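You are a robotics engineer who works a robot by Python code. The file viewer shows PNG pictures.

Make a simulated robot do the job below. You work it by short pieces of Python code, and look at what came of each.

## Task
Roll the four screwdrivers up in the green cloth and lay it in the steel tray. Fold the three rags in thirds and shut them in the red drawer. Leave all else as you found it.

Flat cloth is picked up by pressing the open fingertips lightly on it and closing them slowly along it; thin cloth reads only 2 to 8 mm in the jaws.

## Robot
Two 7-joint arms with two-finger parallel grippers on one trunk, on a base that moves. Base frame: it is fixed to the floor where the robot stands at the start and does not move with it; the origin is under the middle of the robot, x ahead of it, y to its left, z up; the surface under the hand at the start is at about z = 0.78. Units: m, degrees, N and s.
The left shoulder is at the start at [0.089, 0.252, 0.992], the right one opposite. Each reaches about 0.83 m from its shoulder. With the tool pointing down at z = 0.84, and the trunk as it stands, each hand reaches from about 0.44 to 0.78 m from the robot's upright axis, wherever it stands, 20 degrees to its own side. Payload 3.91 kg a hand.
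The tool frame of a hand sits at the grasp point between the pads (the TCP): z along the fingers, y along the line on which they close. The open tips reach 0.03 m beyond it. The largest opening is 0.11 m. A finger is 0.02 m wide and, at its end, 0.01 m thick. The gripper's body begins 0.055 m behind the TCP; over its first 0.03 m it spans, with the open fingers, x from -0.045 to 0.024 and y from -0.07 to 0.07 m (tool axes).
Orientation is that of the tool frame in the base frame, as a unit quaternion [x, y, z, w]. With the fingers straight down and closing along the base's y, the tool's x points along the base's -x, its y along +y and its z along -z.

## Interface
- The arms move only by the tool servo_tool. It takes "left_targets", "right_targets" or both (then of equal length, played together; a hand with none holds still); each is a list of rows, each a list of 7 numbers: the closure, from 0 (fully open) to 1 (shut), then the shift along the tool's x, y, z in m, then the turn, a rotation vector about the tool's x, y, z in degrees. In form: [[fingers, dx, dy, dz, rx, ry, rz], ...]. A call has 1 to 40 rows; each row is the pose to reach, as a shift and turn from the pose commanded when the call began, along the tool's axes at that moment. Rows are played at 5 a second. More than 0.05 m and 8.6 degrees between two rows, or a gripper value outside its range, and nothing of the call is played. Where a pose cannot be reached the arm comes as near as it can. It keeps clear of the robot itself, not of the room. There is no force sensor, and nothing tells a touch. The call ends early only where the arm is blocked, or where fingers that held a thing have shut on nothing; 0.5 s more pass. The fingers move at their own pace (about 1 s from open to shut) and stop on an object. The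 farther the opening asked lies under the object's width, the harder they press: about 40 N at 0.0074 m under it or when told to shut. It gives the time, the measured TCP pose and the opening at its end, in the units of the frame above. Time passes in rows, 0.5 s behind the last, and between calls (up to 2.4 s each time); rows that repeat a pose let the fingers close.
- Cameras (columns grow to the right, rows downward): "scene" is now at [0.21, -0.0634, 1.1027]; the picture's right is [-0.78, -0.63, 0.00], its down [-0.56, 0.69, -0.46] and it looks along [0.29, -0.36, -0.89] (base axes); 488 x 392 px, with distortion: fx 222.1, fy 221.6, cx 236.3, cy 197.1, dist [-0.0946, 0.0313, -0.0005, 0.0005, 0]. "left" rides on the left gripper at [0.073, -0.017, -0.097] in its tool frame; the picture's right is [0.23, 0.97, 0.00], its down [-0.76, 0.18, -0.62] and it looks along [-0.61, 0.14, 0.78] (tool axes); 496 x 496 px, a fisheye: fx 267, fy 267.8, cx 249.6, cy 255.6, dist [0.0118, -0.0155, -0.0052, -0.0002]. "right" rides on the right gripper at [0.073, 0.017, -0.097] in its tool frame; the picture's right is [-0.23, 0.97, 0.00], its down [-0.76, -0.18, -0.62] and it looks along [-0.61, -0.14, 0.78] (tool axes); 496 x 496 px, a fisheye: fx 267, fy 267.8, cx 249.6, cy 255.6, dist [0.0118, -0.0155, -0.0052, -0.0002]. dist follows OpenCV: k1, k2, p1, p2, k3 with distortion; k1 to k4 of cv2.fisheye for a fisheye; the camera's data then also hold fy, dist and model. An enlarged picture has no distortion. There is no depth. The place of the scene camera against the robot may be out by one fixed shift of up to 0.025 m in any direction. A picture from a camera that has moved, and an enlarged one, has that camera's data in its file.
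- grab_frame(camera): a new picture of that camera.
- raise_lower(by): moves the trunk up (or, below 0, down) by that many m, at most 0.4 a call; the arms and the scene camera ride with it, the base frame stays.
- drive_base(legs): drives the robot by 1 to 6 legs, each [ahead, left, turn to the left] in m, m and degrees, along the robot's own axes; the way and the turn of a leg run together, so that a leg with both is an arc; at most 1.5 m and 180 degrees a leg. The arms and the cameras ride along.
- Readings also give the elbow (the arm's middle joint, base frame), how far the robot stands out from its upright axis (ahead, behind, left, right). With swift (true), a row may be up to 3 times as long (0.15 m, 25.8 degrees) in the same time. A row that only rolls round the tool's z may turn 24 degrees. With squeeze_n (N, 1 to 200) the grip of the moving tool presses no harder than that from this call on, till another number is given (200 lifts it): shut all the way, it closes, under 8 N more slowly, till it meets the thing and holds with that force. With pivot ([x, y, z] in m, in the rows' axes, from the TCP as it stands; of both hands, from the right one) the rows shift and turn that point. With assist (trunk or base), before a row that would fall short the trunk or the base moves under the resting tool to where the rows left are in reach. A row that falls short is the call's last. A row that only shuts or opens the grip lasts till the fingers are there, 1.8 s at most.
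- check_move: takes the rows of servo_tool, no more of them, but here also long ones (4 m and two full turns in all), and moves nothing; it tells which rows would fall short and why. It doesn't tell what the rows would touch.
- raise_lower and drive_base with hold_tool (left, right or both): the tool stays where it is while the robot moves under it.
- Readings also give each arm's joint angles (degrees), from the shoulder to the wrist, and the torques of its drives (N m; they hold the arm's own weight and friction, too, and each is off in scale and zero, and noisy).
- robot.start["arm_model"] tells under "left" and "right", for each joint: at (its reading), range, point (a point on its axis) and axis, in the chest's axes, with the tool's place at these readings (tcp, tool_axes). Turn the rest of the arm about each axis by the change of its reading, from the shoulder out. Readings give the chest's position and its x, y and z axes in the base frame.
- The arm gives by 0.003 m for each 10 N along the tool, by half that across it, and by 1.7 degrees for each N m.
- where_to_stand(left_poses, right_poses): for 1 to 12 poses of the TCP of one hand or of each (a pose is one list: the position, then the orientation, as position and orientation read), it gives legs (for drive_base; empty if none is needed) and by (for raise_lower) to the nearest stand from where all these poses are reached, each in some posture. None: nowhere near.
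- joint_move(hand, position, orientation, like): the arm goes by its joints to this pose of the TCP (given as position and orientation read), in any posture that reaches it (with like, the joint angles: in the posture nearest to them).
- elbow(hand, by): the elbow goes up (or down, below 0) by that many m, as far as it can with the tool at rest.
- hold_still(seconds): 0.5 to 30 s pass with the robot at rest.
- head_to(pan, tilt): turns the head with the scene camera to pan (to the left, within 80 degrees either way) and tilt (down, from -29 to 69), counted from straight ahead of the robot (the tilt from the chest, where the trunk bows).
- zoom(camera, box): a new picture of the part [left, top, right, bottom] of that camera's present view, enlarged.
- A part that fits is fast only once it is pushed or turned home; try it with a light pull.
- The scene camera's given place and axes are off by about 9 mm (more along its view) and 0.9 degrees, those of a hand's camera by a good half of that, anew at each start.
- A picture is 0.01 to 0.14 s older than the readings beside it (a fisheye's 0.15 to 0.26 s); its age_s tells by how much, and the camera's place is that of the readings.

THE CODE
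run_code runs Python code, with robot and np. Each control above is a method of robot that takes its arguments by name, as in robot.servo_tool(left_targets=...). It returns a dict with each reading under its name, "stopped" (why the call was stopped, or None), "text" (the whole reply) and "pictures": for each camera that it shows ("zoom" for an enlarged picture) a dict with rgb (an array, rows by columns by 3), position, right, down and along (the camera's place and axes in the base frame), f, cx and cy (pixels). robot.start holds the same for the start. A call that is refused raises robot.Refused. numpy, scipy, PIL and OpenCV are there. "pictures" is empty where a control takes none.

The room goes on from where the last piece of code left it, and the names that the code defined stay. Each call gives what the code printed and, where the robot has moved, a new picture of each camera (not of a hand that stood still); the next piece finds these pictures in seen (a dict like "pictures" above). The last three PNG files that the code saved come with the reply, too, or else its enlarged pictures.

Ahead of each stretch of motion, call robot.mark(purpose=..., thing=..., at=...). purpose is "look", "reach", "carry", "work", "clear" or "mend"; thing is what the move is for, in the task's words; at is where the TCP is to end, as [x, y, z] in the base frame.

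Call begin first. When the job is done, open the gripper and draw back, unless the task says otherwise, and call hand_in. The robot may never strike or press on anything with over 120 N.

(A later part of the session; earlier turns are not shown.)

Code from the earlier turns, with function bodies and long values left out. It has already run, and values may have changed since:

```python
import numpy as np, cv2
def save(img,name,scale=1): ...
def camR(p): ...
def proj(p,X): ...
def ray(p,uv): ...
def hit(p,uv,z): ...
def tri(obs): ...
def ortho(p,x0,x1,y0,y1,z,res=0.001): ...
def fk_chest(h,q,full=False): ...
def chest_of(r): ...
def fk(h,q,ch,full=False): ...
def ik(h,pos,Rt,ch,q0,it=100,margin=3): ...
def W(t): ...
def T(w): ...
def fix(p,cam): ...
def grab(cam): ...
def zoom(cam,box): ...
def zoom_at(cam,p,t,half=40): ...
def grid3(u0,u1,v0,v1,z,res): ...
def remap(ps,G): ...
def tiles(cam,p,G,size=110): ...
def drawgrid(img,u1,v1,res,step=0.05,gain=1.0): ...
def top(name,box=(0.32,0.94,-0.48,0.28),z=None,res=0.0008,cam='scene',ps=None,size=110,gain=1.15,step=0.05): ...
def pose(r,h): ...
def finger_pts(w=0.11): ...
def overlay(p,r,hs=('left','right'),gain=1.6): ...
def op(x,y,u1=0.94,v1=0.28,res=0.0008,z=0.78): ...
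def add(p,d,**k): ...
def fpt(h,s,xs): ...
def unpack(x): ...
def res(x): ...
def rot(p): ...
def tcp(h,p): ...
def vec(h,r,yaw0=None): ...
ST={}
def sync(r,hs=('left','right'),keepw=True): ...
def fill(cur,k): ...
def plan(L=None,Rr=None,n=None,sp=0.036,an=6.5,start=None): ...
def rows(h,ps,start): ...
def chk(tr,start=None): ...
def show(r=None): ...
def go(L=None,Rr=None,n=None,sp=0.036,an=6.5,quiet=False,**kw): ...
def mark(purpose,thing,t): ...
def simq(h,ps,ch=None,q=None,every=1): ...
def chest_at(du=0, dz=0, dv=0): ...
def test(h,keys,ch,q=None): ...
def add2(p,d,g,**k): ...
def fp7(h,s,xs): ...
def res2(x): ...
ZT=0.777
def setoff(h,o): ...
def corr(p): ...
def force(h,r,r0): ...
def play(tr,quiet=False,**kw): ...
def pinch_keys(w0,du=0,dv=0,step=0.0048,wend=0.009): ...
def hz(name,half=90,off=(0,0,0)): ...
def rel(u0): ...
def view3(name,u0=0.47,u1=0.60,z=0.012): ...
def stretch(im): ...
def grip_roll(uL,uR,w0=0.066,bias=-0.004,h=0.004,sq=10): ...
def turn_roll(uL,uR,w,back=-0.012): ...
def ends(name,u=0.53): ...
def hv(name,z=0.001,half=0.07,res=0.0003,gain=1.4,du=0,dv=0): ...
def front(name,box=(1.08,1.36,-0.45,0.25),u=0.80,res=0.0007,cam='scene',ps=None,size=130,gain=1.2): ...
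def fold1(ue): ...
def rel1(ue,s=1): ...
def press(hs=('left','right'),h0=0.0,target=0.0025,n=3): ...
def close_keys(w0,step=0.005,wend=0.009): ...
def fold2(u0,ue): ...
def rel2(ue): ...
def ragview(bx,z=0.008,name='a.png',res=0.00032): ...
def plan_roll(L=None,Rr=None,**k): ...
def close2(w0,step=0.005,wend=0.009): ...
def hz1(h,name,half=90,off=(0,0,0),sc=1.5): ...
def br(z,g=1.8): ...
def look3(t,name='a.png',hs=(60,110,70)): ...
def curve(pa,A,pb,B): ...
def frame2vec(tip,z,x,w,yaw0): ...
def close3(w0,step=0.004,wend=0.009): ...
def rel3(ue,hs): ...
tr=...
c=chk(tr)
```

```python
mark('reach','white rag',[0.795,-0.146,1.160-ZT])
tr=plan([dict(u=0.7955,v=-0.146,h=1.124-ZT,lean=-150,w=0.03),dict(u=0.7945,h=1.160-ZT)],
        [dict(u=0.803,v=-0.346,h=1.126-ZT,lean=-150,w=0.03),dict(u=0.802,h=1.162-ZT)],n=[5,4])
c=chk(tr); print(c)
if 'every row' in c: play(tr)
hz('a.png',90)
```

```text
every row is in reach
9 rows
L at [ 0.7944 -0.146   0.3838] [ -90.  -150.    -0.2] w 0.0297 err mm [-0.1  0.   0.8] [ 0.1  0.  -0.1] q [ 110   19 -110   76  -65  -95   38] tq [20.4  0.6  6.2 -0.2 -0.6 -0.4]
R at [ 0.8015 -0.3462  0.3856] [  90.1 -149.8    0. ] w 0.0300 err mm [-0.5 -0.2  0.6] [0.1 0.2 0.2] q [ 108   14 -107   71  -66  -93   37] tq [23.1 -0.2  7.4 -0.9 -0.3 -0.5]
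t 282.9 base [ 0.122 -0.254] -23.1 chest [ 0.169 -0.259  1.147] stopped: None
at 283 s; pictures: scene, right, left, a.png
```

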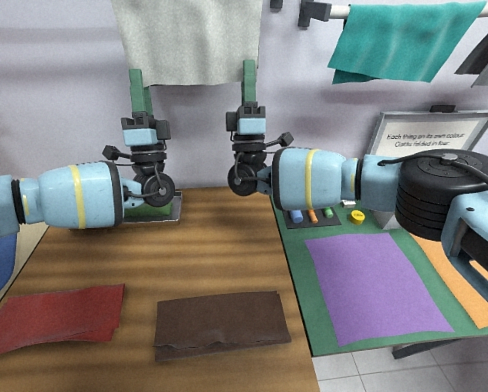

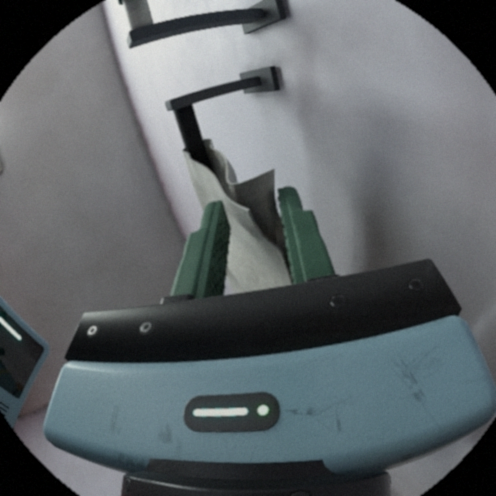

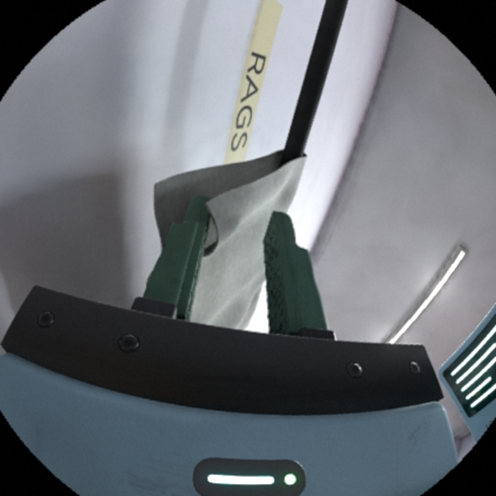

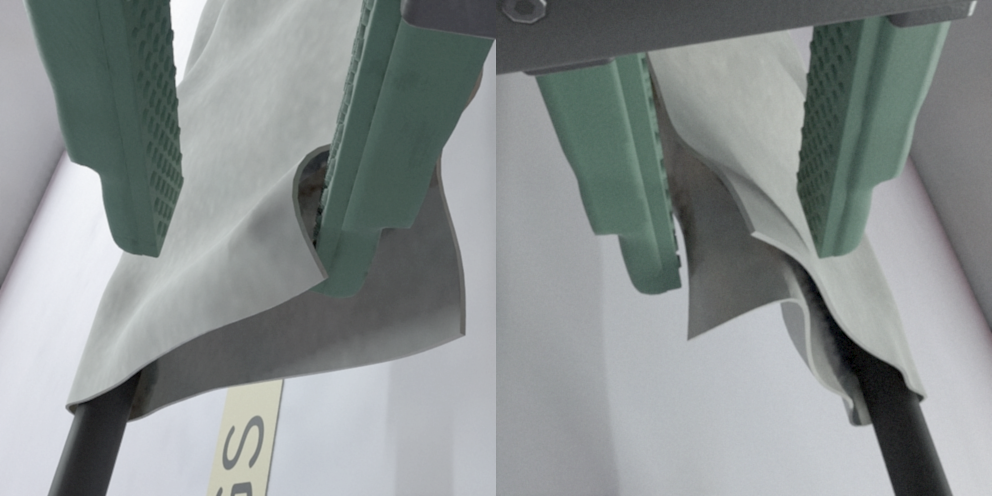

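```python
mark('mend','white rag: right finger behind both layers',[0.785,-0.346,1.118-ZT])
r=go([dict(w=0.015,dh=0.001),dict(w=0)],[dict(h=1.135-ZT,u=0.797),dict(h=1.118-ZT,u=0.783)],n=[3,3],squeeze_n=40)
r=robot.hold_still(seconds=0.8); ST['r']=r
bx=(0.75,0.87,-0.41,-0.25)
i2,_=top(None,box=bx,z=1.135,res=0.00033,cam='right',size=150); i3,_=top(None,box=bx,z=1.135,res=0.00033,size=80)
save(np.hstack([drawgrid(i,bx[1],bx[3],0.00033,0.02,1.2) for i in (i2,i3)]),'c.png')
hz('a.png',100); print(T(grab('right')['position']))
```

```text
6 rows
L at [ 0.7943 -0.1461  0.3844] [ -89.9 -149.8   -0.3] w 0.0020 err mm [-0.2 -0.1  0.4] [ 0.3  0.2 -0.2] q [ 110   19 -110   76  -65  -95   38] tq [21.1  0.6  6.7  0.5 -0.5 -0.3]
R at [ 0.7829 -0.3461  0.3414] [  90.1 -149.8    0. ] w 0.0300 err mm [-0.1 -0.1  0.4] [0.1 0.2 0.2] q [ 105   14 -109   71  -68  -98   37] tq [22.2 -0.7  7.3 -0.6 -0.3 -0.5]
t 284.6 base [ 0.122 -0.254] -23.1 chest [ 0.168 -0.259  1.148] stopped: None
[ 0.7312 -0.4185  0.9941]
at 286 s; pictures: scene, right, left, c.png, a.png
```

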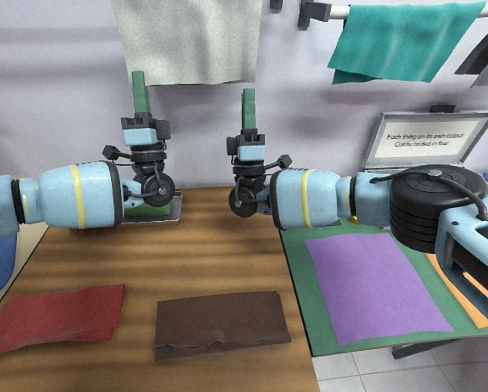

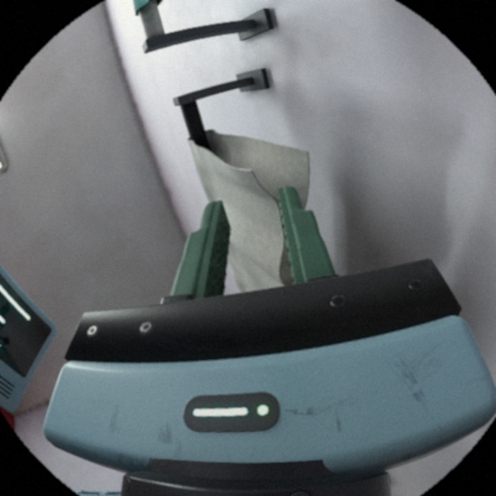

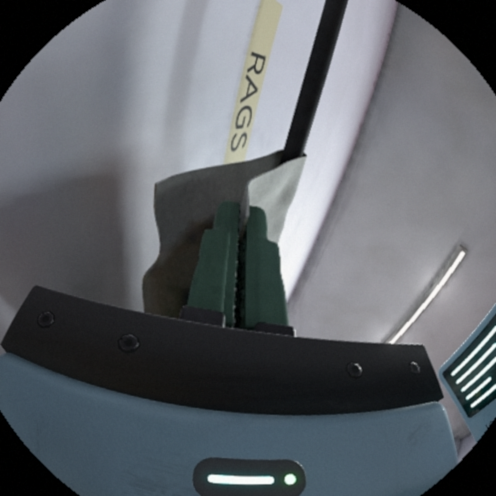

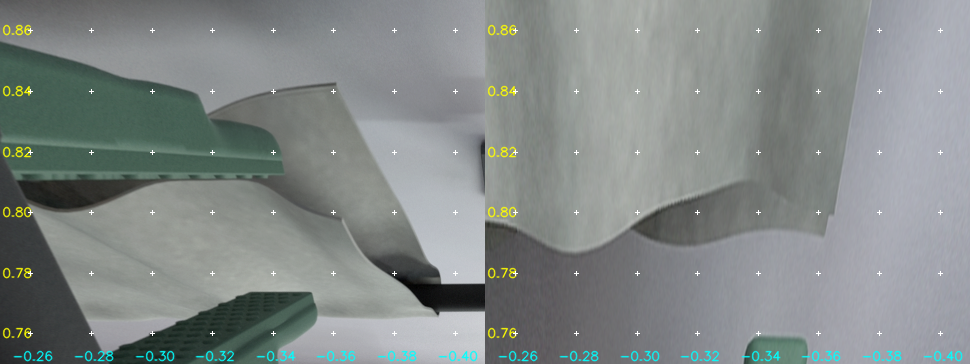

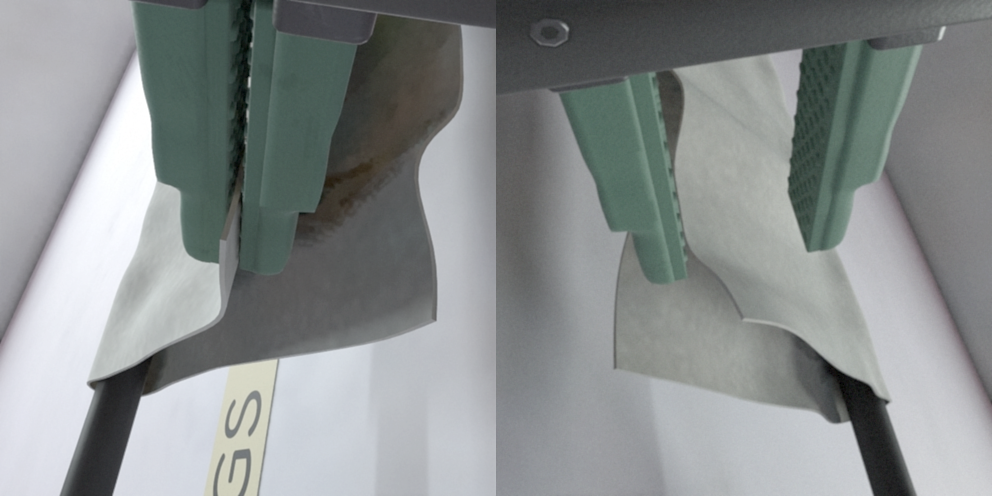

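```python
mark('reach','white rag',[0.798,-0.349,1.162-ZT])
r=go(None,[dict(u=0.789,v=-0.349,h=1.133-ZT),dict(u=0.7985,h=1.137-ZT),dict(u=0.7975,h=1.162-ZT)],n=[2,2,4])
hz('a.png',90)
```

```text
8 rows
L at [ 0.7942 -0.1459  0.3847] [ -90.  -150.    -0.3] w 0.0020 err mm [-0.3  0.1  0.7] [ 0.1  0.  -0.2] q [ 111   20 -110   76  -65  -94   38] tq [20.6  0.4  6.7  0.4 -0.5 -0.3]
R at [ 0.797  -0.3493  0.3853] [  90.1 -149.8    0.1] w 0.0300 err mm [-0.5 -0.3  0.3] [0.1 0.2 0.4] q [ 109   15 -108   72  -66  -94   37] tq [23.7  0.1  7.8 -0.5 -0.2 -0.3]
t 287.6 base [ 0.122 -0.254] -23.1 chest [ 0.169 -0.259  1.147] stopped: None
at 288 s; pictures: scene, right, a.png
```

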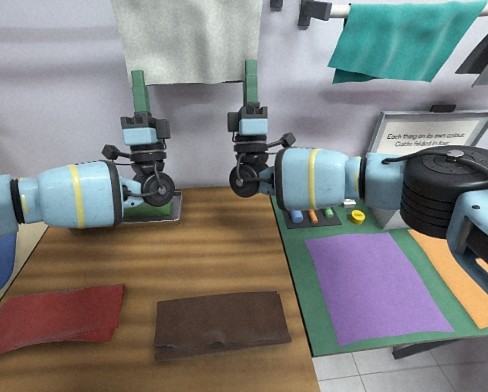

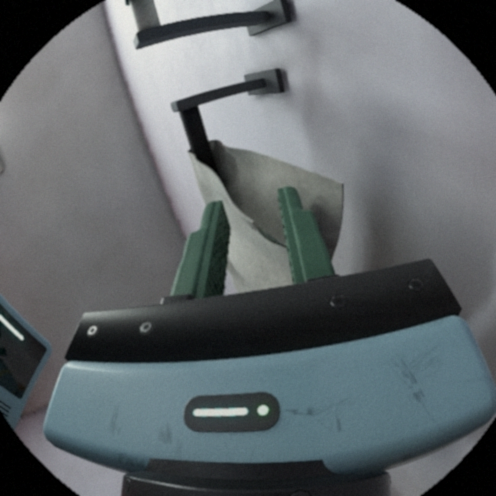

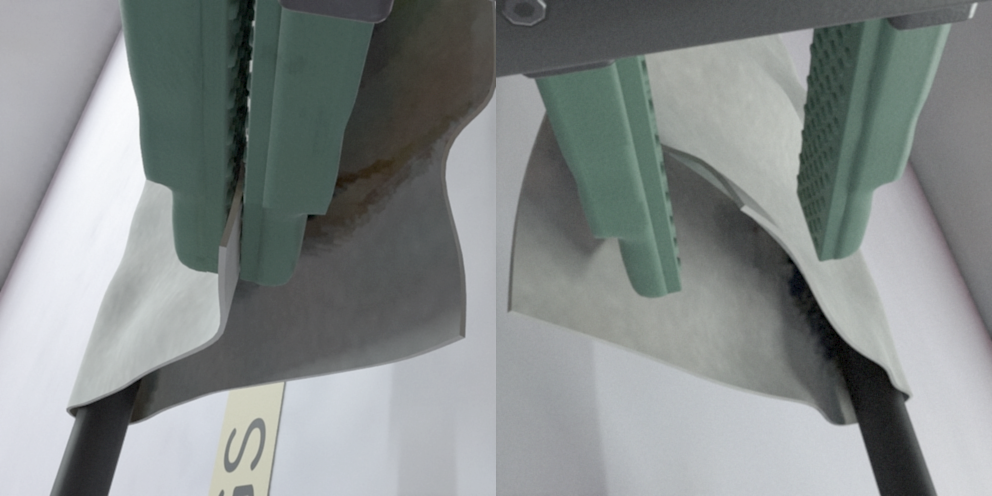

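```python
import inspect
p=grab('scene'); save(p['rgb'],'s.png',2)
hz('b.png',half=110)
top('a.png',box=(0.30,0.94,-0.50,0.28))
show(ST['r'])
print(ST['r']['text'])
```

```text
L at [ 0.7942 -0.1459  0.3847] [ -90.  -150.    -0.3] w 0.0020 err mm [-0.3  0.1  0.7] [ 0.1  0.  -0.2] q [ 111   20 -110   76  -65  -94   38] tq [20.6  0.4  6.7  0.4 -0.5 -0.3]
R at [ 0.797  -0.3493  0.3853] [  90.1 -149.8    0.1] w 0.0300 err mm [-0.5 -0.3  0.3] [0.1 0.2 0.4] q [ 109   15 -108   72  -66  -94   37] tq [23.7  0.1  7.8 -0.5 -0.2 -0.3]
t 287.6 base [ 0.122 -0.254] -23.1 chest [ 0.169 -0.259  1.147] stopped: None
t: 287.6
left_position: [0.6617, -0.4405, 1.1417]
left_orientation: [0.216, 0.143, 0.535, 0.805]
left_width: 0.002
left_joint angles: [110.6, 19.6, -109.5, 75.7, -65.3, -94.5, 38.4]
left_joint torques: [20.59, 0.38, 6.7, 0.45, -0.49, -0.28, -0.04]
left_elbow: [0.497, -0.128, 1.094]
right_position: [0.5846, -0.6189, 1.1389]
right_orientation: [0.144, -0.217, 0.806, -0.531]
right_width: 0.03
right_joint angles: [109.3, 14.9, -108.1, 72.5, -65.5, -94.0, 36.8]
right_joint torques: [23.69, 0.1, 7.77, -0.52, -0.24, -0.29, -0.12]
right_elbow: [0.2471, -0.725, 1.0858]
right joints allow a turn about the tool's z of: [130.0, -220.0]
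trunk travel left (down, up): [-0.402, 0.112]
robot x, y, heading: [0.0131, -0.281, -23.1]
stands out: [0.7, 0.29, 0.41, 0.39]
chest position: [0.054, -0.3046, 1.1467]
chest axes: [[0.8212, -0.3518, -0.4492], [0.3938, 0.9192, -0.0001], [0.4129, -0.1768, 0.8934]]
head pan, tilt: [-4.9, 45.1]
at 288 s; pictures: s.png, b.png, a.png
```

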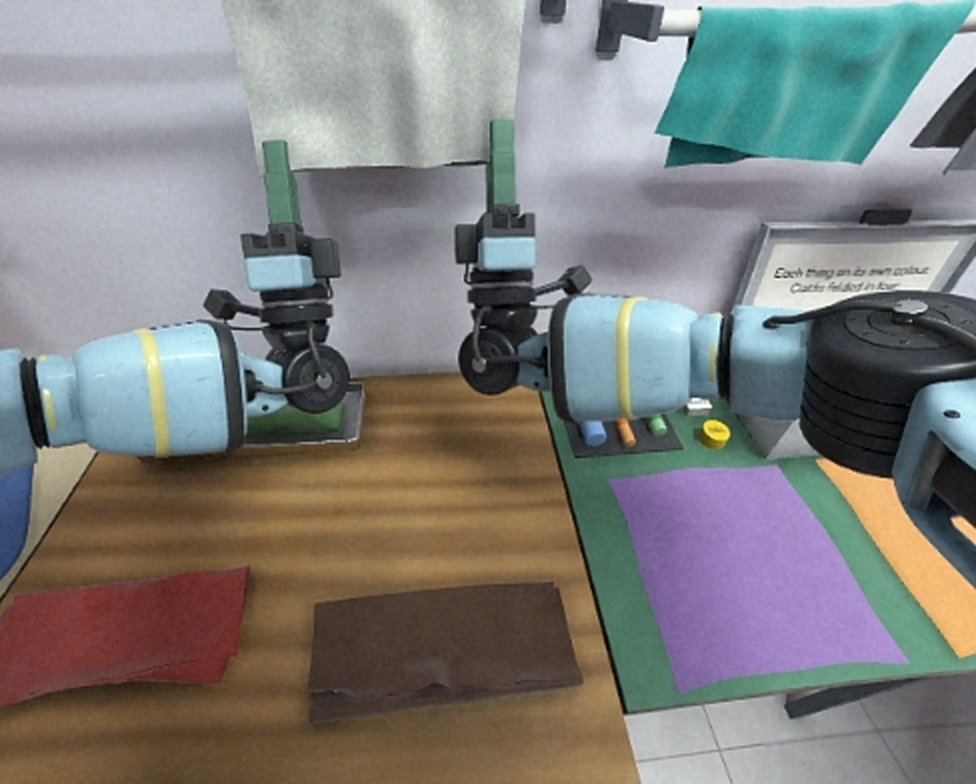

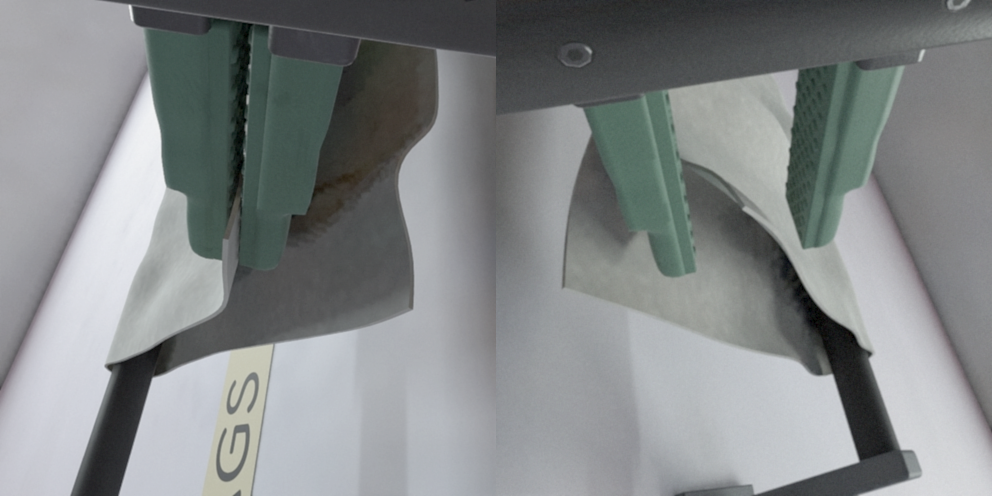

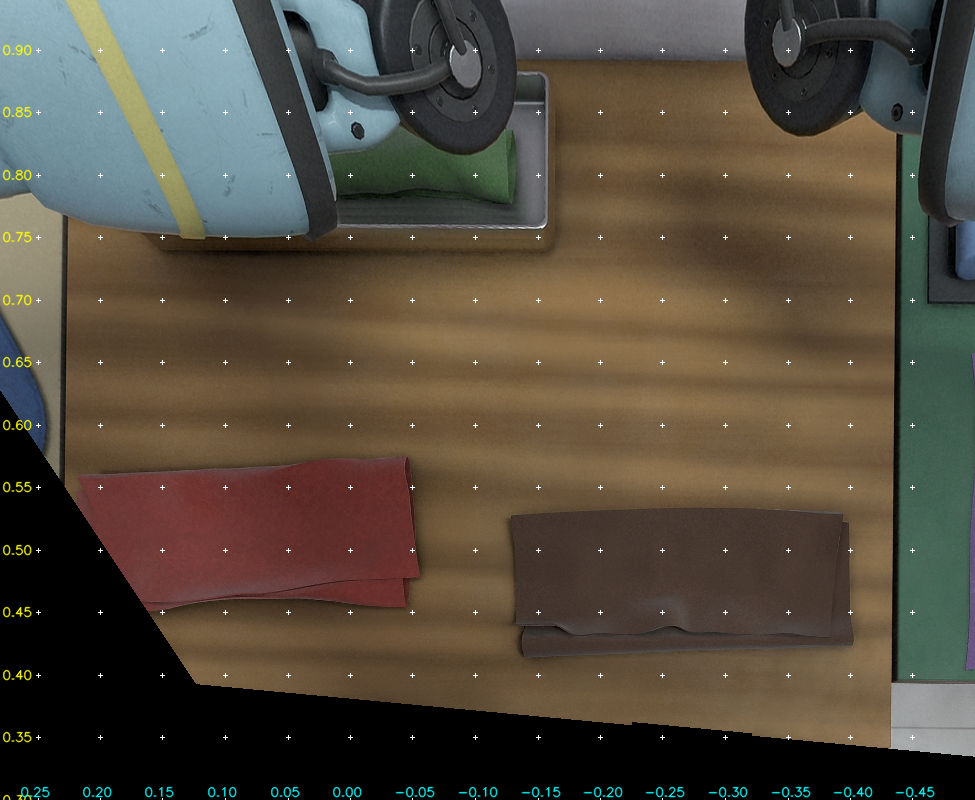

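```python
mark('reach','white rag',[0.7975,-0.346,0.386])
r=go(None,[dict(w=0.015,dh=0.001,dv=0.003),dict(w=0),{}],n=[2,1,1],squeeze_n=40)
hz('b.png',half=110)
front('a.png',box=(1.10,1.36,-0.42,-0.07),u=0.795,res=0.0004);
```

```text
4 rows
L at [ 0.7943 -0.1461  0.3845] [ -90.  -150.    -0.2] w 0.0020 err mm [-0.2 -0.1  0.5] [ 0.1  0.  -0.1] q [ 111   20 -110   76  -65  -94   38] tq [20.7  0.8  6.8  0.3 -0.5 -0.3]
R at [ 0.7972 -0.3462  0.3868] [  90.1 -149.8    0. ] w 0.0020 err mm [-0.3 -0.2  0.8] [0.1 0.2 0.2] q [ 109   14 -108   72  -65  -94   36] tq [23.1 -0.5  7.6 -0.7 -0.3 -0.4]
t 289.3 base [ 0.122 -0.254] -23.1 chest [ 0.169 -0.259  1.147] stopped: None
at 289 s; pictures: scene, right, b.png, a.png
```

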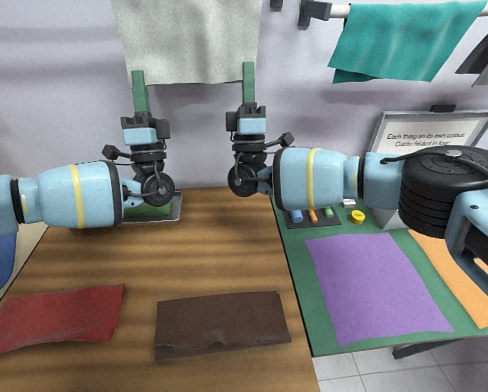

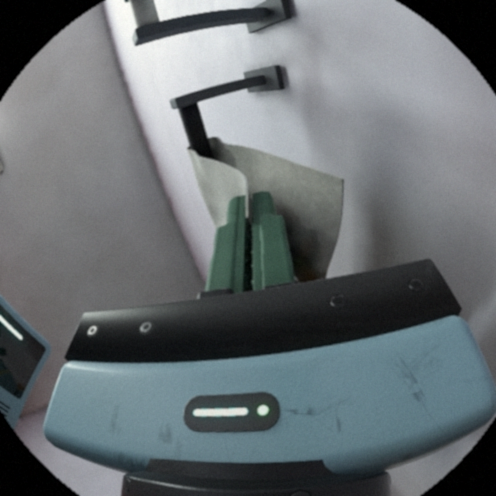

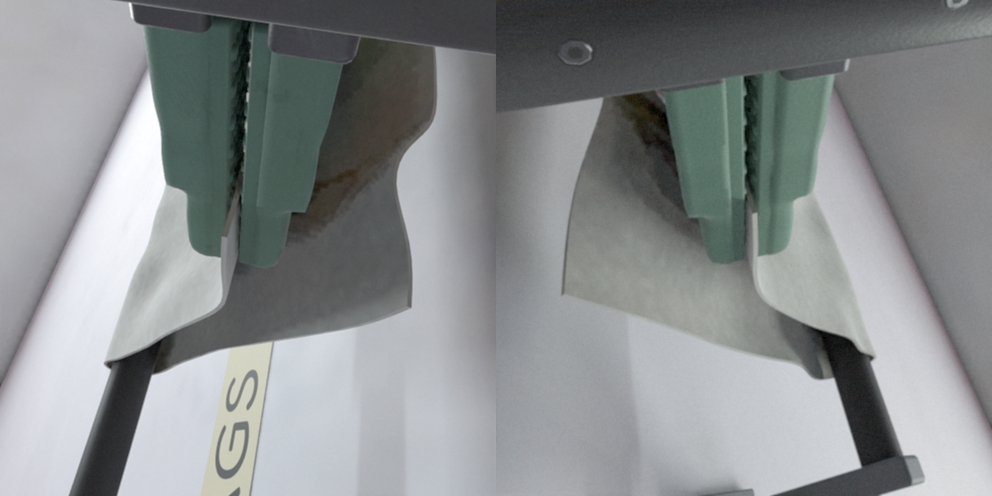

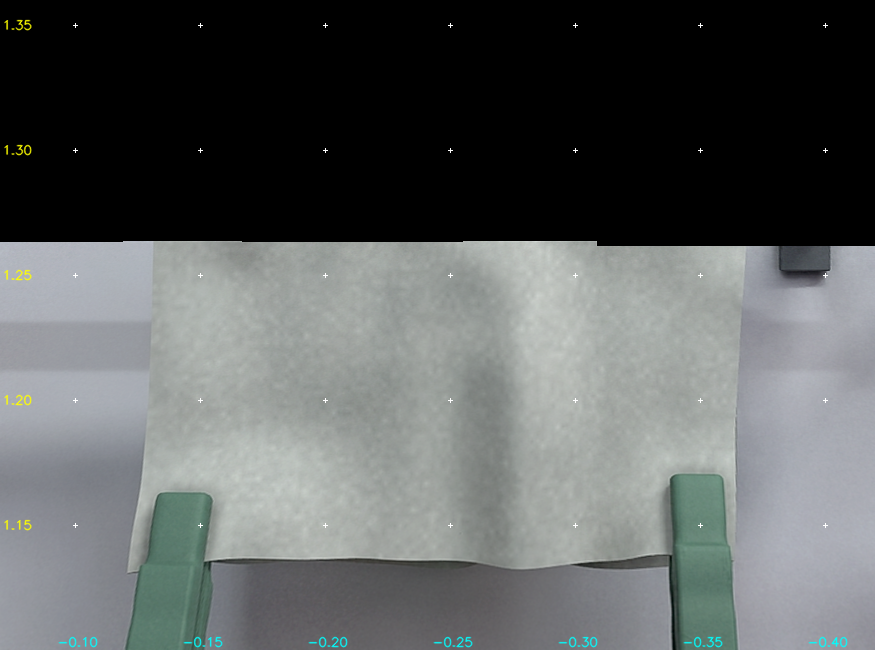

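```python
def two(keys,vl,vr):
    L=[];R_=[]
    for k,a,b in zip(keys,vl,vr):
        L.append(dict(k,v=a)); R_.append(dict(k,v=b))
    return L,R_
keys=[dict(u=0.73,h=0.375,lean=-136),dict(u=0.65,h=0.368,lean=-126),dict(u=0.57,h=0.365,lean=-122)]
L,Rr=two(keys,[-0.144,-0.146,-0.150],[-0.349,-0.354,-0.358])
tr=plan(L,Rr,n=[4,4,4]); print(chk(tr))
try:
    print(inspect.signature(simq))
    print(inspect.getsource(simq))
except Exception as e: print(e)
keys2=keys+[dict(u=0.66,h=0.37,lean=-100),dict(u=0.76,h=0.37,lean=-72),dict(u=0.80,h=0.36,lean=-62)]
L,Rr=two(keys2,[-0.144,-0.146,-0.150,-0.17,-0.195,-0.2],[-0.349,-0.354,-0.358,-0.378,-0.403,-0.408])
tr2=plan(L,Rr,n=[4,4,4,5,5,4]); print(chk(tr2))
```

```text
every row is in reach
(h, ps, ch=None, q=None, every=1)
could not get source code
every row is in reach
at 289 s; pictures: scene
```

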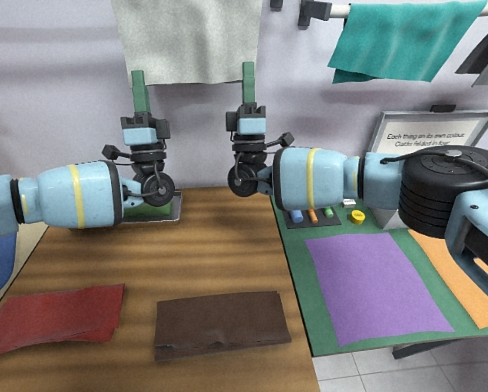

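```python
for h in ('left','right'):
    print(h); o=simq(h,tr2[h],every=3)
    print(type(o))
print({h:[j['range'] for j in robot.start['arm_model'][h]['joints']] if 'joints' in robot.start['arm_model'][h] else robot.start['arm_model'][h].keys() for h in ('left','right')})
```

```text
left
<class 'list'>
right
<class 'list'>
{'left': dict_keys(['at', 'range', 'point', 'axis', 'slides', 'tcp', 'tool_axes']), 'right': dict_keys(['at', 'range', 'point', 'axis', 'slides', 'tcp', 'tool_axes'])}
at 289 s; pictures: none, as the robot has not moved
```

```python
for h in ('left','right'):
    print(h, np.round(robot.start['arm_model'][h]['range']).tolist()); o=simq(h,tr2[h],every=3)
    for x in o: print(x)
```

```text
left [[-66.0, 170.0], [-23.0, 147.0], [-147.0, 147.0], [2.0, 144.0], [-164.0, 164.0], [-115.0, 115.0], [-172.0, 172.0]]
(array([ 111.2602,   22.7035, -109.4013,   84.099 ,  -63.1395,  -94.2839,   33.7453]), np.float64(1.1481775044508355e-05))
(array([ 111.7799,   25.4002, -109.2316,   91.731 ,  -60.8232,  -94.3562,   29.4391]), np.float64(7.395719826180424e-06))
(array([ 112.155 ,   27.6661, -109.0553,   98.6759,  -58.5497,  -94.8313,   25.4179]), np.float64(5.077383038823296e-06))
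(array([ 112.396 ,   29.5311, -108.8871,  105.0405,  -56.4272,  -95.7266,   21.6423]), np.float64(3.824725693714552e-06))
(array([ 112.5129,   31.0617, -108.7129,  111.1419,  -54.4026,  -97.0644,   17.9243]), np.float64(3.522674376047087e-06))
(array([ 112.4985,   32.2318, -108.5318,  117.0325,  -52.523 ,  -98.8755,   14.227 ]), np.float64(3.5720763201589865e-06))
(array([ 112.345 ,   32.9609, -108.404 ,  122.4455,  -51.0748, -101.1205,   10.7091]), np.float64(3.481556684049841e-06))
(array([ 112.0674,   33.2301, -108.4247,  127.1678,  -50.362 , -103.6779,    7.4829]), np.float64(3.294236959808231e-06))
(array([ 111.5971,   33.012 , -108.8319,  131.8379,  -50.8575, -106.984 ,    3.9923]), np.float64(4.728973996520286e-06))
(array([ 110.9486,   32.1676, -109.5761,  136.4588,  -52.3327, -110.9178,    0.0316]), np.float64(7.1948570661899304e-06))
(array([ 107.3168,   31.8073, -107.328 ,  140.0632,  -55.1701, -112.    ,   -5.3767]), np.float64(1.797097189871511e-06))
(array([ 104.538 ,   31.085 , -105.0563,  141.    ,  -56.3678, -112.    ,   -8.4382]), np.float64(0.0034438060583061978))
(array([ 105.0006,   30.6506, -103.4256,  141.    ,  -52.3347, -112.    ,   -8.2807]), np.float64(0.004294101430836242))
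(array([ 105.922 ,   30.9929,  -99.9825,  141.    ,  -44.4057, -110.4997,   -7.5369]), np.float64(0.0012719570942041072))
(array([ 106.7098,   31.1657,  -95.4518,  139.5426,  -35.1273, -107.9491,   -6.77  ]), np.float64(3.978888078517244e-06))
(array([ 107.5439,   30.9265,  -90.8836,  136.9374,  -25.7264, -105.063 ,   -6.4373]), np.float64(4.976590854524524e-06))
(array([ 108.3474,   30.3818,  -86.887 ,  133.9814,  -17.1773, -102.4613,   -6.7732]), np.float64(5.104374327243989e-06))
(array([ 109.2291,   29.4556,  -83.1148,  130.5095,   -8.6588, -100.1307,   -7.7625]), np.float64(6.5674133129995734e-06))
(array([110.3443,  28.0671, -79.3504, 125.8587,   0.4323, -97.7221,  -9.5141]), np.float64(1.1258077148306808e-05))
(array([111.5852,  26.3433, -76.109 , 120.2902,   8.9777, -95.4674, -11.9205]), np.float64(1.3487810368897072e-05))
(array([112.7915,  24.5229, -73.6474, 114.4535,  16.1254, -93.5619, -14.6519]), np.float64(1.0896994174758478e-05))
(array([113.7635,  22.979 , -72.0186, 109.3555,  21.2616, -92.1018, -17.1678]), np.float64(5.513466037793974e-06))
(array([114.4524,  21.7244, -70.9697, 105.0945,  24.8976, -90.9448, -19.3097]), np.float64(2.9477675736923825e-06))
(array([114.9525,  20.5336, -70.2285, 101.1456,  27.8337, -89.9356, -21.2729]), np.float64(2.3288387111139843e-06))
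(array([115.2523,  19.5328, -69.7554,  97.8158,  30.0018, -89.0698, -22.9109]), np.float64(1.6451363219150508e-06))
(array([115.3157,  18.8879, -69.5151,  95.4905,  31.316 , -88.3389, -24.0267]), np.float64(0.00019115416887642518))
right [[-66.0, 170.0], [-23.0, 147.0], [-147.0, 147.0], [2.0, 144.0], [-164.0, 164.0], [-115.0, 115.0], [-172.0, 172.0]]
(array([ 109.7372,   17.6033, -107.6664,   80.9438,  -63.3658,  -93.8967,   31.8998]), np.float64(1.3384913650500472e-05))
(array([ 110.0717,   20.2763, -107.3836,   88.8616,  -61.0602,  -94.2477,   27.2896]), np.float64(9.098789467641367e-06))
(array([ 110.2712,   22.5068, -107.1131,   96.0055,  -58.8189,  -94.9804,   23.0506]), np.float64(6.000231922304523e-06))
(array([ 110.3585,   24.3464, -106.8685,  102.5216,  -56.7482,  -96.1017,   19.1212]), np.float64(4.366474584862359e-06))
(array([ 110.3484,   25.8954, -106.6332,  108.7349,  -54.7927,  -97.6108,   15.3244]), np.float64(3.805315099970003e-06))
(array([ 110.2354,   27.1454, -106.4118,  114.7038,  -52.9991,  -99.5223,   11.6229]), np.float64(3.6062950405896284e-06))
(array([ 110.0156,   28.0012, -106.2741,  120.1816,  -51.6468, -101.8039,    8.1409]), np.float64(3.3344158932808017e-06))
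(array([ 109.7036,   28.415 , -106.3225,  124.967 ,  -51.0327, -104.3563,    4.9581]), np.float64(3.074809147442628e-06))
(array([ 109.232 ,   28.303 , -106.7951,  129.6706,  -51.6164, -107.6335,    1.4965]), np.float64(4.429908999839666e-06))
(array([ 108.6215,   27.5809, -107.6385,  134.307 ,  -53.1671, -111.4944,   -2.42  ]), np.float64(6.615298523928791e-06))
(array([ 104.6313,   27.5283, -105.2485,  137.9881,  -56.4195, -112.    ,   -7.9991]), np.float64(1.3303166409562765e-06))
(array([ 102.5049,   27.581 , -103.5249,  140.0515,  -56.9876, -112.    ,  -10.8433]), np.float64(4.549993280158539e-06))
(array([ 102.6952,   28.3153, -101.7395,  140.8011,  -53.1475, -111.4906,  -10.5845]), np.float64(1.2148831761709363e-06))
(array([ 103.2858,   29.8296,  -98.3654,  140.8898,  -46.0289, -109.6004,   -9.355 ]), np.float64(2.2799669004605055e-06))
(array([ 104.158 ,   31.6482,  -94.0379,  140.1714,  -36.92  , -106.6624,   -7.9865]), np.float64(4.428252418603655e-06))
(array([ 105.1959,   33.3269,  -89.531 ,  138.6511,  -27.2005, -103.2123,   -7.1361]), np.float64(5.4677644269926065e-06))
(array([106.2519,  34.5923, -85.554 , 136.6799, -18.1382, -99.9806,  -7.0645]), np.float64(5.253504086897525e-06))
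(array([107.4431,  35.5929, -81.8053, 134.2155,  -8.9035, -96.8848,  -7.7548]), np.float64(6.700288532289807e-06))
(array([108.9475,  36.3173, -78.1196, 130.635 ,   1.1678, -93.5739,  -9.3881]), np.float64(1.3385647262611196e-05))
(array([110.6028,  36.52  , -75.0728, 126.033 ,  10.813 , -90.512 , -11.9473]), np.float64(1.466739800204578e-05))
(array([112.1716,  36.1549, -72.91  , 120.9542,  18.9769, -88.0979, -15.031 ]), np.float64(1.2076513406274236e-05))
(array([113.4053,  35.4027, -71.6065, 116.3177,  24.8455, -86.4968, -17.8986]), np.float64(5.898300618378645e-06))
(array([114.2705,  34.531 , -70.8528, 112.3343,  28.9707, -85.3961, -20.3159]), np.float64(2.9620116204661633e-06))
(array([114.8892,  33.6382, -70.3724, 108.6413,  32.2969, -84.4998, -22.5321]), np.float64(2.237752849463204e-06))
(array([115.2636,  32.8089, -70.1148, 105.5068,  34.7354, -83.7829, -24.3602]), np.float64(1.5169196073251968e-06))
(array([115.3761,  32.1642, -70.0338, 103.2623,  36.1791, -83.2007, -25.5703]), np.float64(0.0001858472048769754))
at 289 s; pictures: none, as the robot has not moved
```

```python
keys=[dict(u=0.73,h=0.372,lean=-138),dict(u=0.66,h=0.36,lean=-129),dict(u=0.595,h=0.352,lean=-122)]
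L,Rr=two(keys,[-0.146,-0.150,-0.156],[-0.350,-0.357,-0.364])
tr=plan(L,Rr,n=[4,4,4]); c=chk(tr); print(c)
assert 'every row' in c
mark('carry','white rag',[0.595,-0.26,0.352])
r=play(tr)
p=grab('scene'); save(p['rgb'],'s.png',2)
```

```text
every row is in reach
12 rows
L at [ 0.5941 -0.1557  0.3519] [ -90.4 -122.     0.3] w 0.0020 err mm [-0.9  0.3 -0.1] [-0.3 -0.   0.4] q [ 91  33 -92 137 -60 -99 -11] tq [13.6  0.7  5.2  3.6 -0.9  0.2]
R at [ 0.5953 -0.3644  0.3519] [  89.9 -122.1   -0.1] w 0.0020 err mm [ 0.3 -0.4 -0.1] [-0.1 -0.1  0.1] q [ 89  32 -91 136 -62 -98 -12] tq [14.9 -0.1  6.5  2.4 -0.6  0.2]
t 292.3 base [ 0.122 -0.254] -23.1 chest [ 0.169 -0.259  1.147] stopped: None
at 292 s; pictures: scene, right, left, s.png
```

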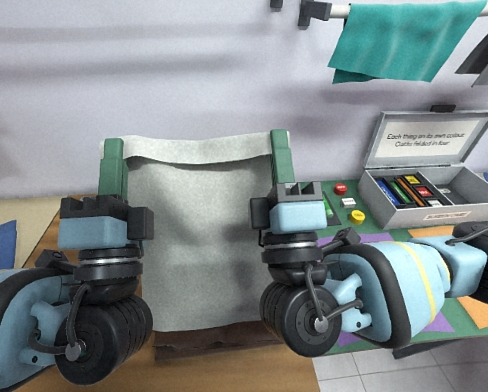

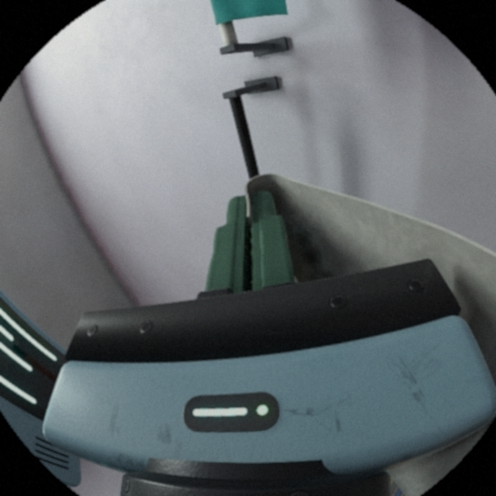

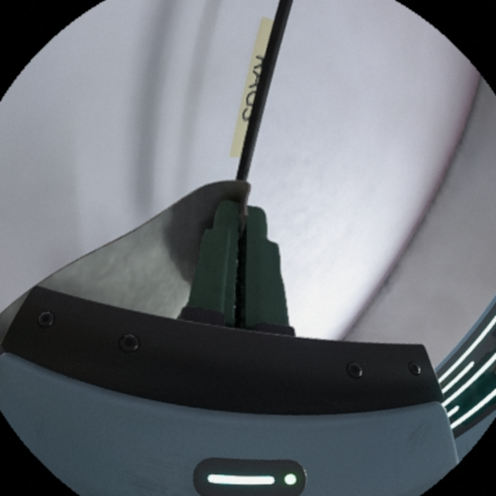

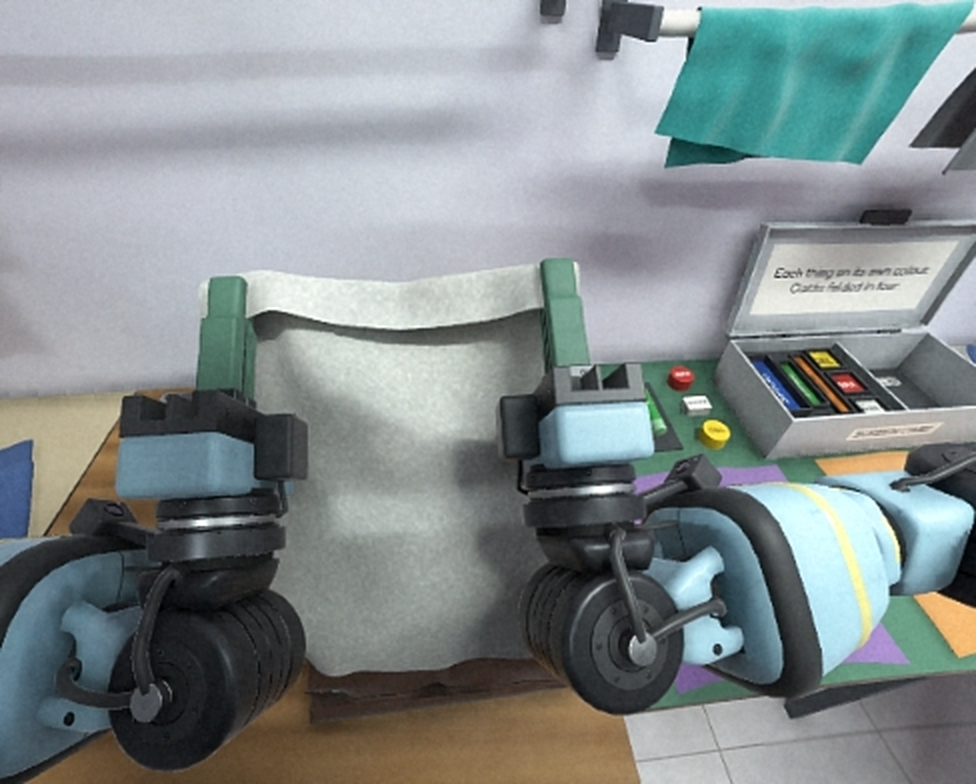

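```python
keys=[dict(u=0.66,h=0.37,lean=-102),dict(u=0.745,h=0.376,lean=-78),dict(u=0.79,h=0.375,lean=-66),dict(u=0.80,h=0.372,lean=-63)]
L,Rr=two(keys,[-0.174,-0.193,-0.199,-0.2],[-0.382,-0.401,-0.407,-0.408])
tr=plan(L,Rr,n=[4,4,3,2]); c=chk(tr); print(c)
assert 'every row' in c
mark('carry','white rag',[0.80,-0.304,0.372])
r=play(tr)
r=robot.raise_lower(by=-0.10,hold_tool='both'); ST['r']=r; print(r['stopped']); show(r)
p=grab('scene'); save(p['rgb'],'s.png',2)
front('a.png',box=(0.76,1.18,-0.48,-0.10),u=0.81,res=0.0006);
```

```text
every row is in reach
13 rows
L at [ 0.7997 -0.2003  0.3726] [-90.1 -63.1   0.2] w 0.0020 err mm [-0.3 -0.3  0.6] [ 0.  -0.1  0.3] q [108  15 -58  95  23 -93 -33] tq [19.7 -0.4  6.8  2.8 -0.8  0.4]
R at [ 0.8001 -0.4075  0.3726] [ 90.2 -63.1  -0.3] w 0.0020 err mm [0.1 0.5 0.6] [ 0.2 -0.1 -0. ] q [108  28 -58 103  30 -88 -34] tq [20.5  0.2  7.8  0.8 -0.5  0.6]
t 297.9 base [ 0.122 -0.254] -23.1 chest [ 0.169 -0.259  1.147] stopped: None
None
L at [ 0.7994 -0.2001  0.3726] [-90.  -63.2   0.2] w 0.0020 err mm [-0.6 -0.1  0.6] [ 0.1 -0.2  0.3] q [124  11 -52  91  28 -99 -38] tq [19.1  1.3  5.3  2.1 -0.8  0.5]
R at [ 0.7999 -0.4078  0.3725] [ 90.2 -63.2   0. ] w 0.0020 err mm [-0.1  0.2  0.5] [ 0.1 -0.2  0.2] q [124  25 -53  98  36 -96 -39] tq [20.   0.2  7.1  0.  -0.4  0.7]
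t 300.1 base [ 0.122 -0.254] -23.1 chest [ 0.186 -0.259  1.053] stopped: None
at 300 s; pictures: scene, right, left, s.png, a.png
```

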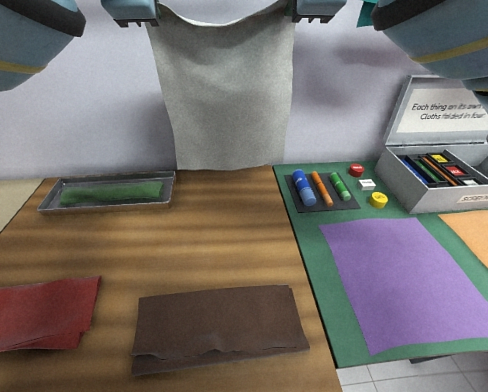

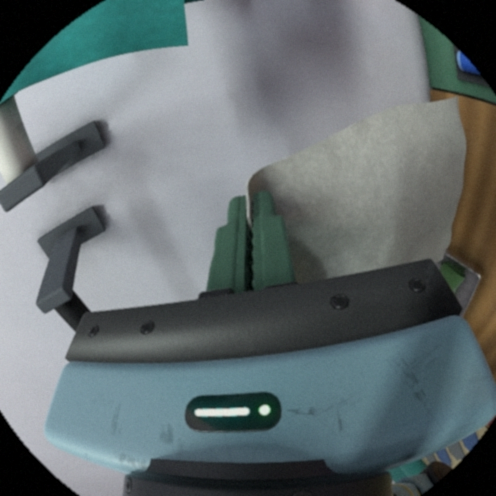

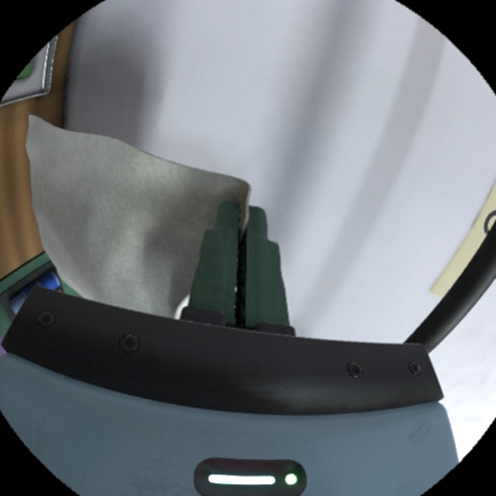

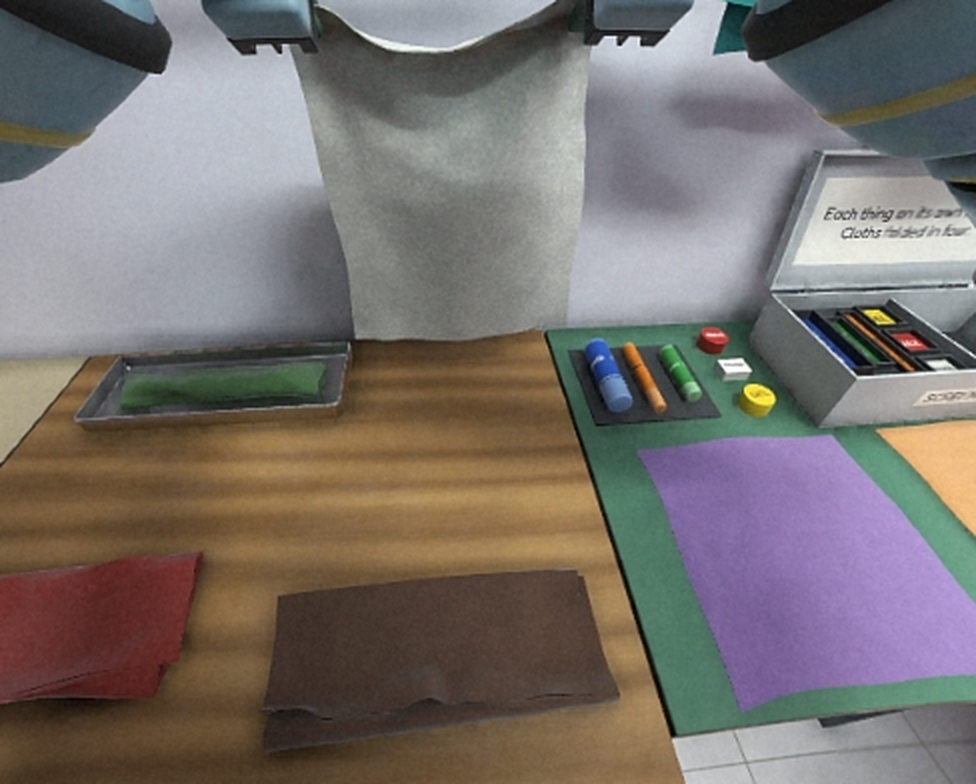

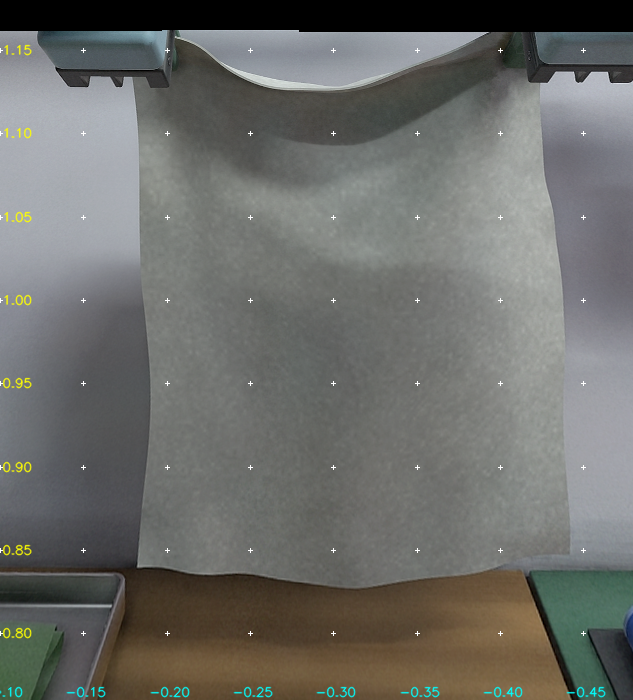

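```python
u0=0.80
keys=[dict(u=u0,h=0.335,lean=-60),dict(u=u0-0.025,h=0.308,lean=-57),dict(u=u0-0.07,h=0.288,lean=-52),dict(u=u0-0.14,h=0.235,lean=-40),dict(u=u0-0.225,h=0.155,lean=-17),dict(u=u0-0.28,h=0.085,lean=0)]
L,Rr=two(keys,[-0.186]*6,[-0.404]*6)
tr=plan(L,Rr,n=[5,3,3,4,5,5]); c=chk(tr); print(c)
assert 'every row' in c
mark('carry','white rag',[0.52,-0.295,0.085])
r=play(tr)
p=grab('scene'); save(p['rgb'],'s.png',2)
top('a.png',box=(0.40,0.86,-0.48,-0.10),res=0.0005);
```

```text
every row is in reach
25 rows
L at [ 0.5198 -0.1855  0.0853] [-90.   -0.    0.2] w 0.0020 err mm [-0.2  0.5  0.3] [ 0.1 -0.   0.3] q [124  28 -81 121  95 -98   4] tq [15.4 -0.   7.   0.3 -0.1  0. ]
R at [ 0.5204 -0.4041  0.0848] [90.2  0.1  0.1] w 0.0020 err mm [ 0.4 -0.1 -0.2] [0.1 0.1 0.3] q [122  39 -79 127  95 -99  -2] tq [16.6 -0.3  7.6 -1.   0.1 -0. ]
t 305.7 base [ 0.122 -0.254] -23.1 chest [ 0.187 -0.259  1.051] stopped: None
at 306 s; pictures: scene, right, left, s.png, a.png
```

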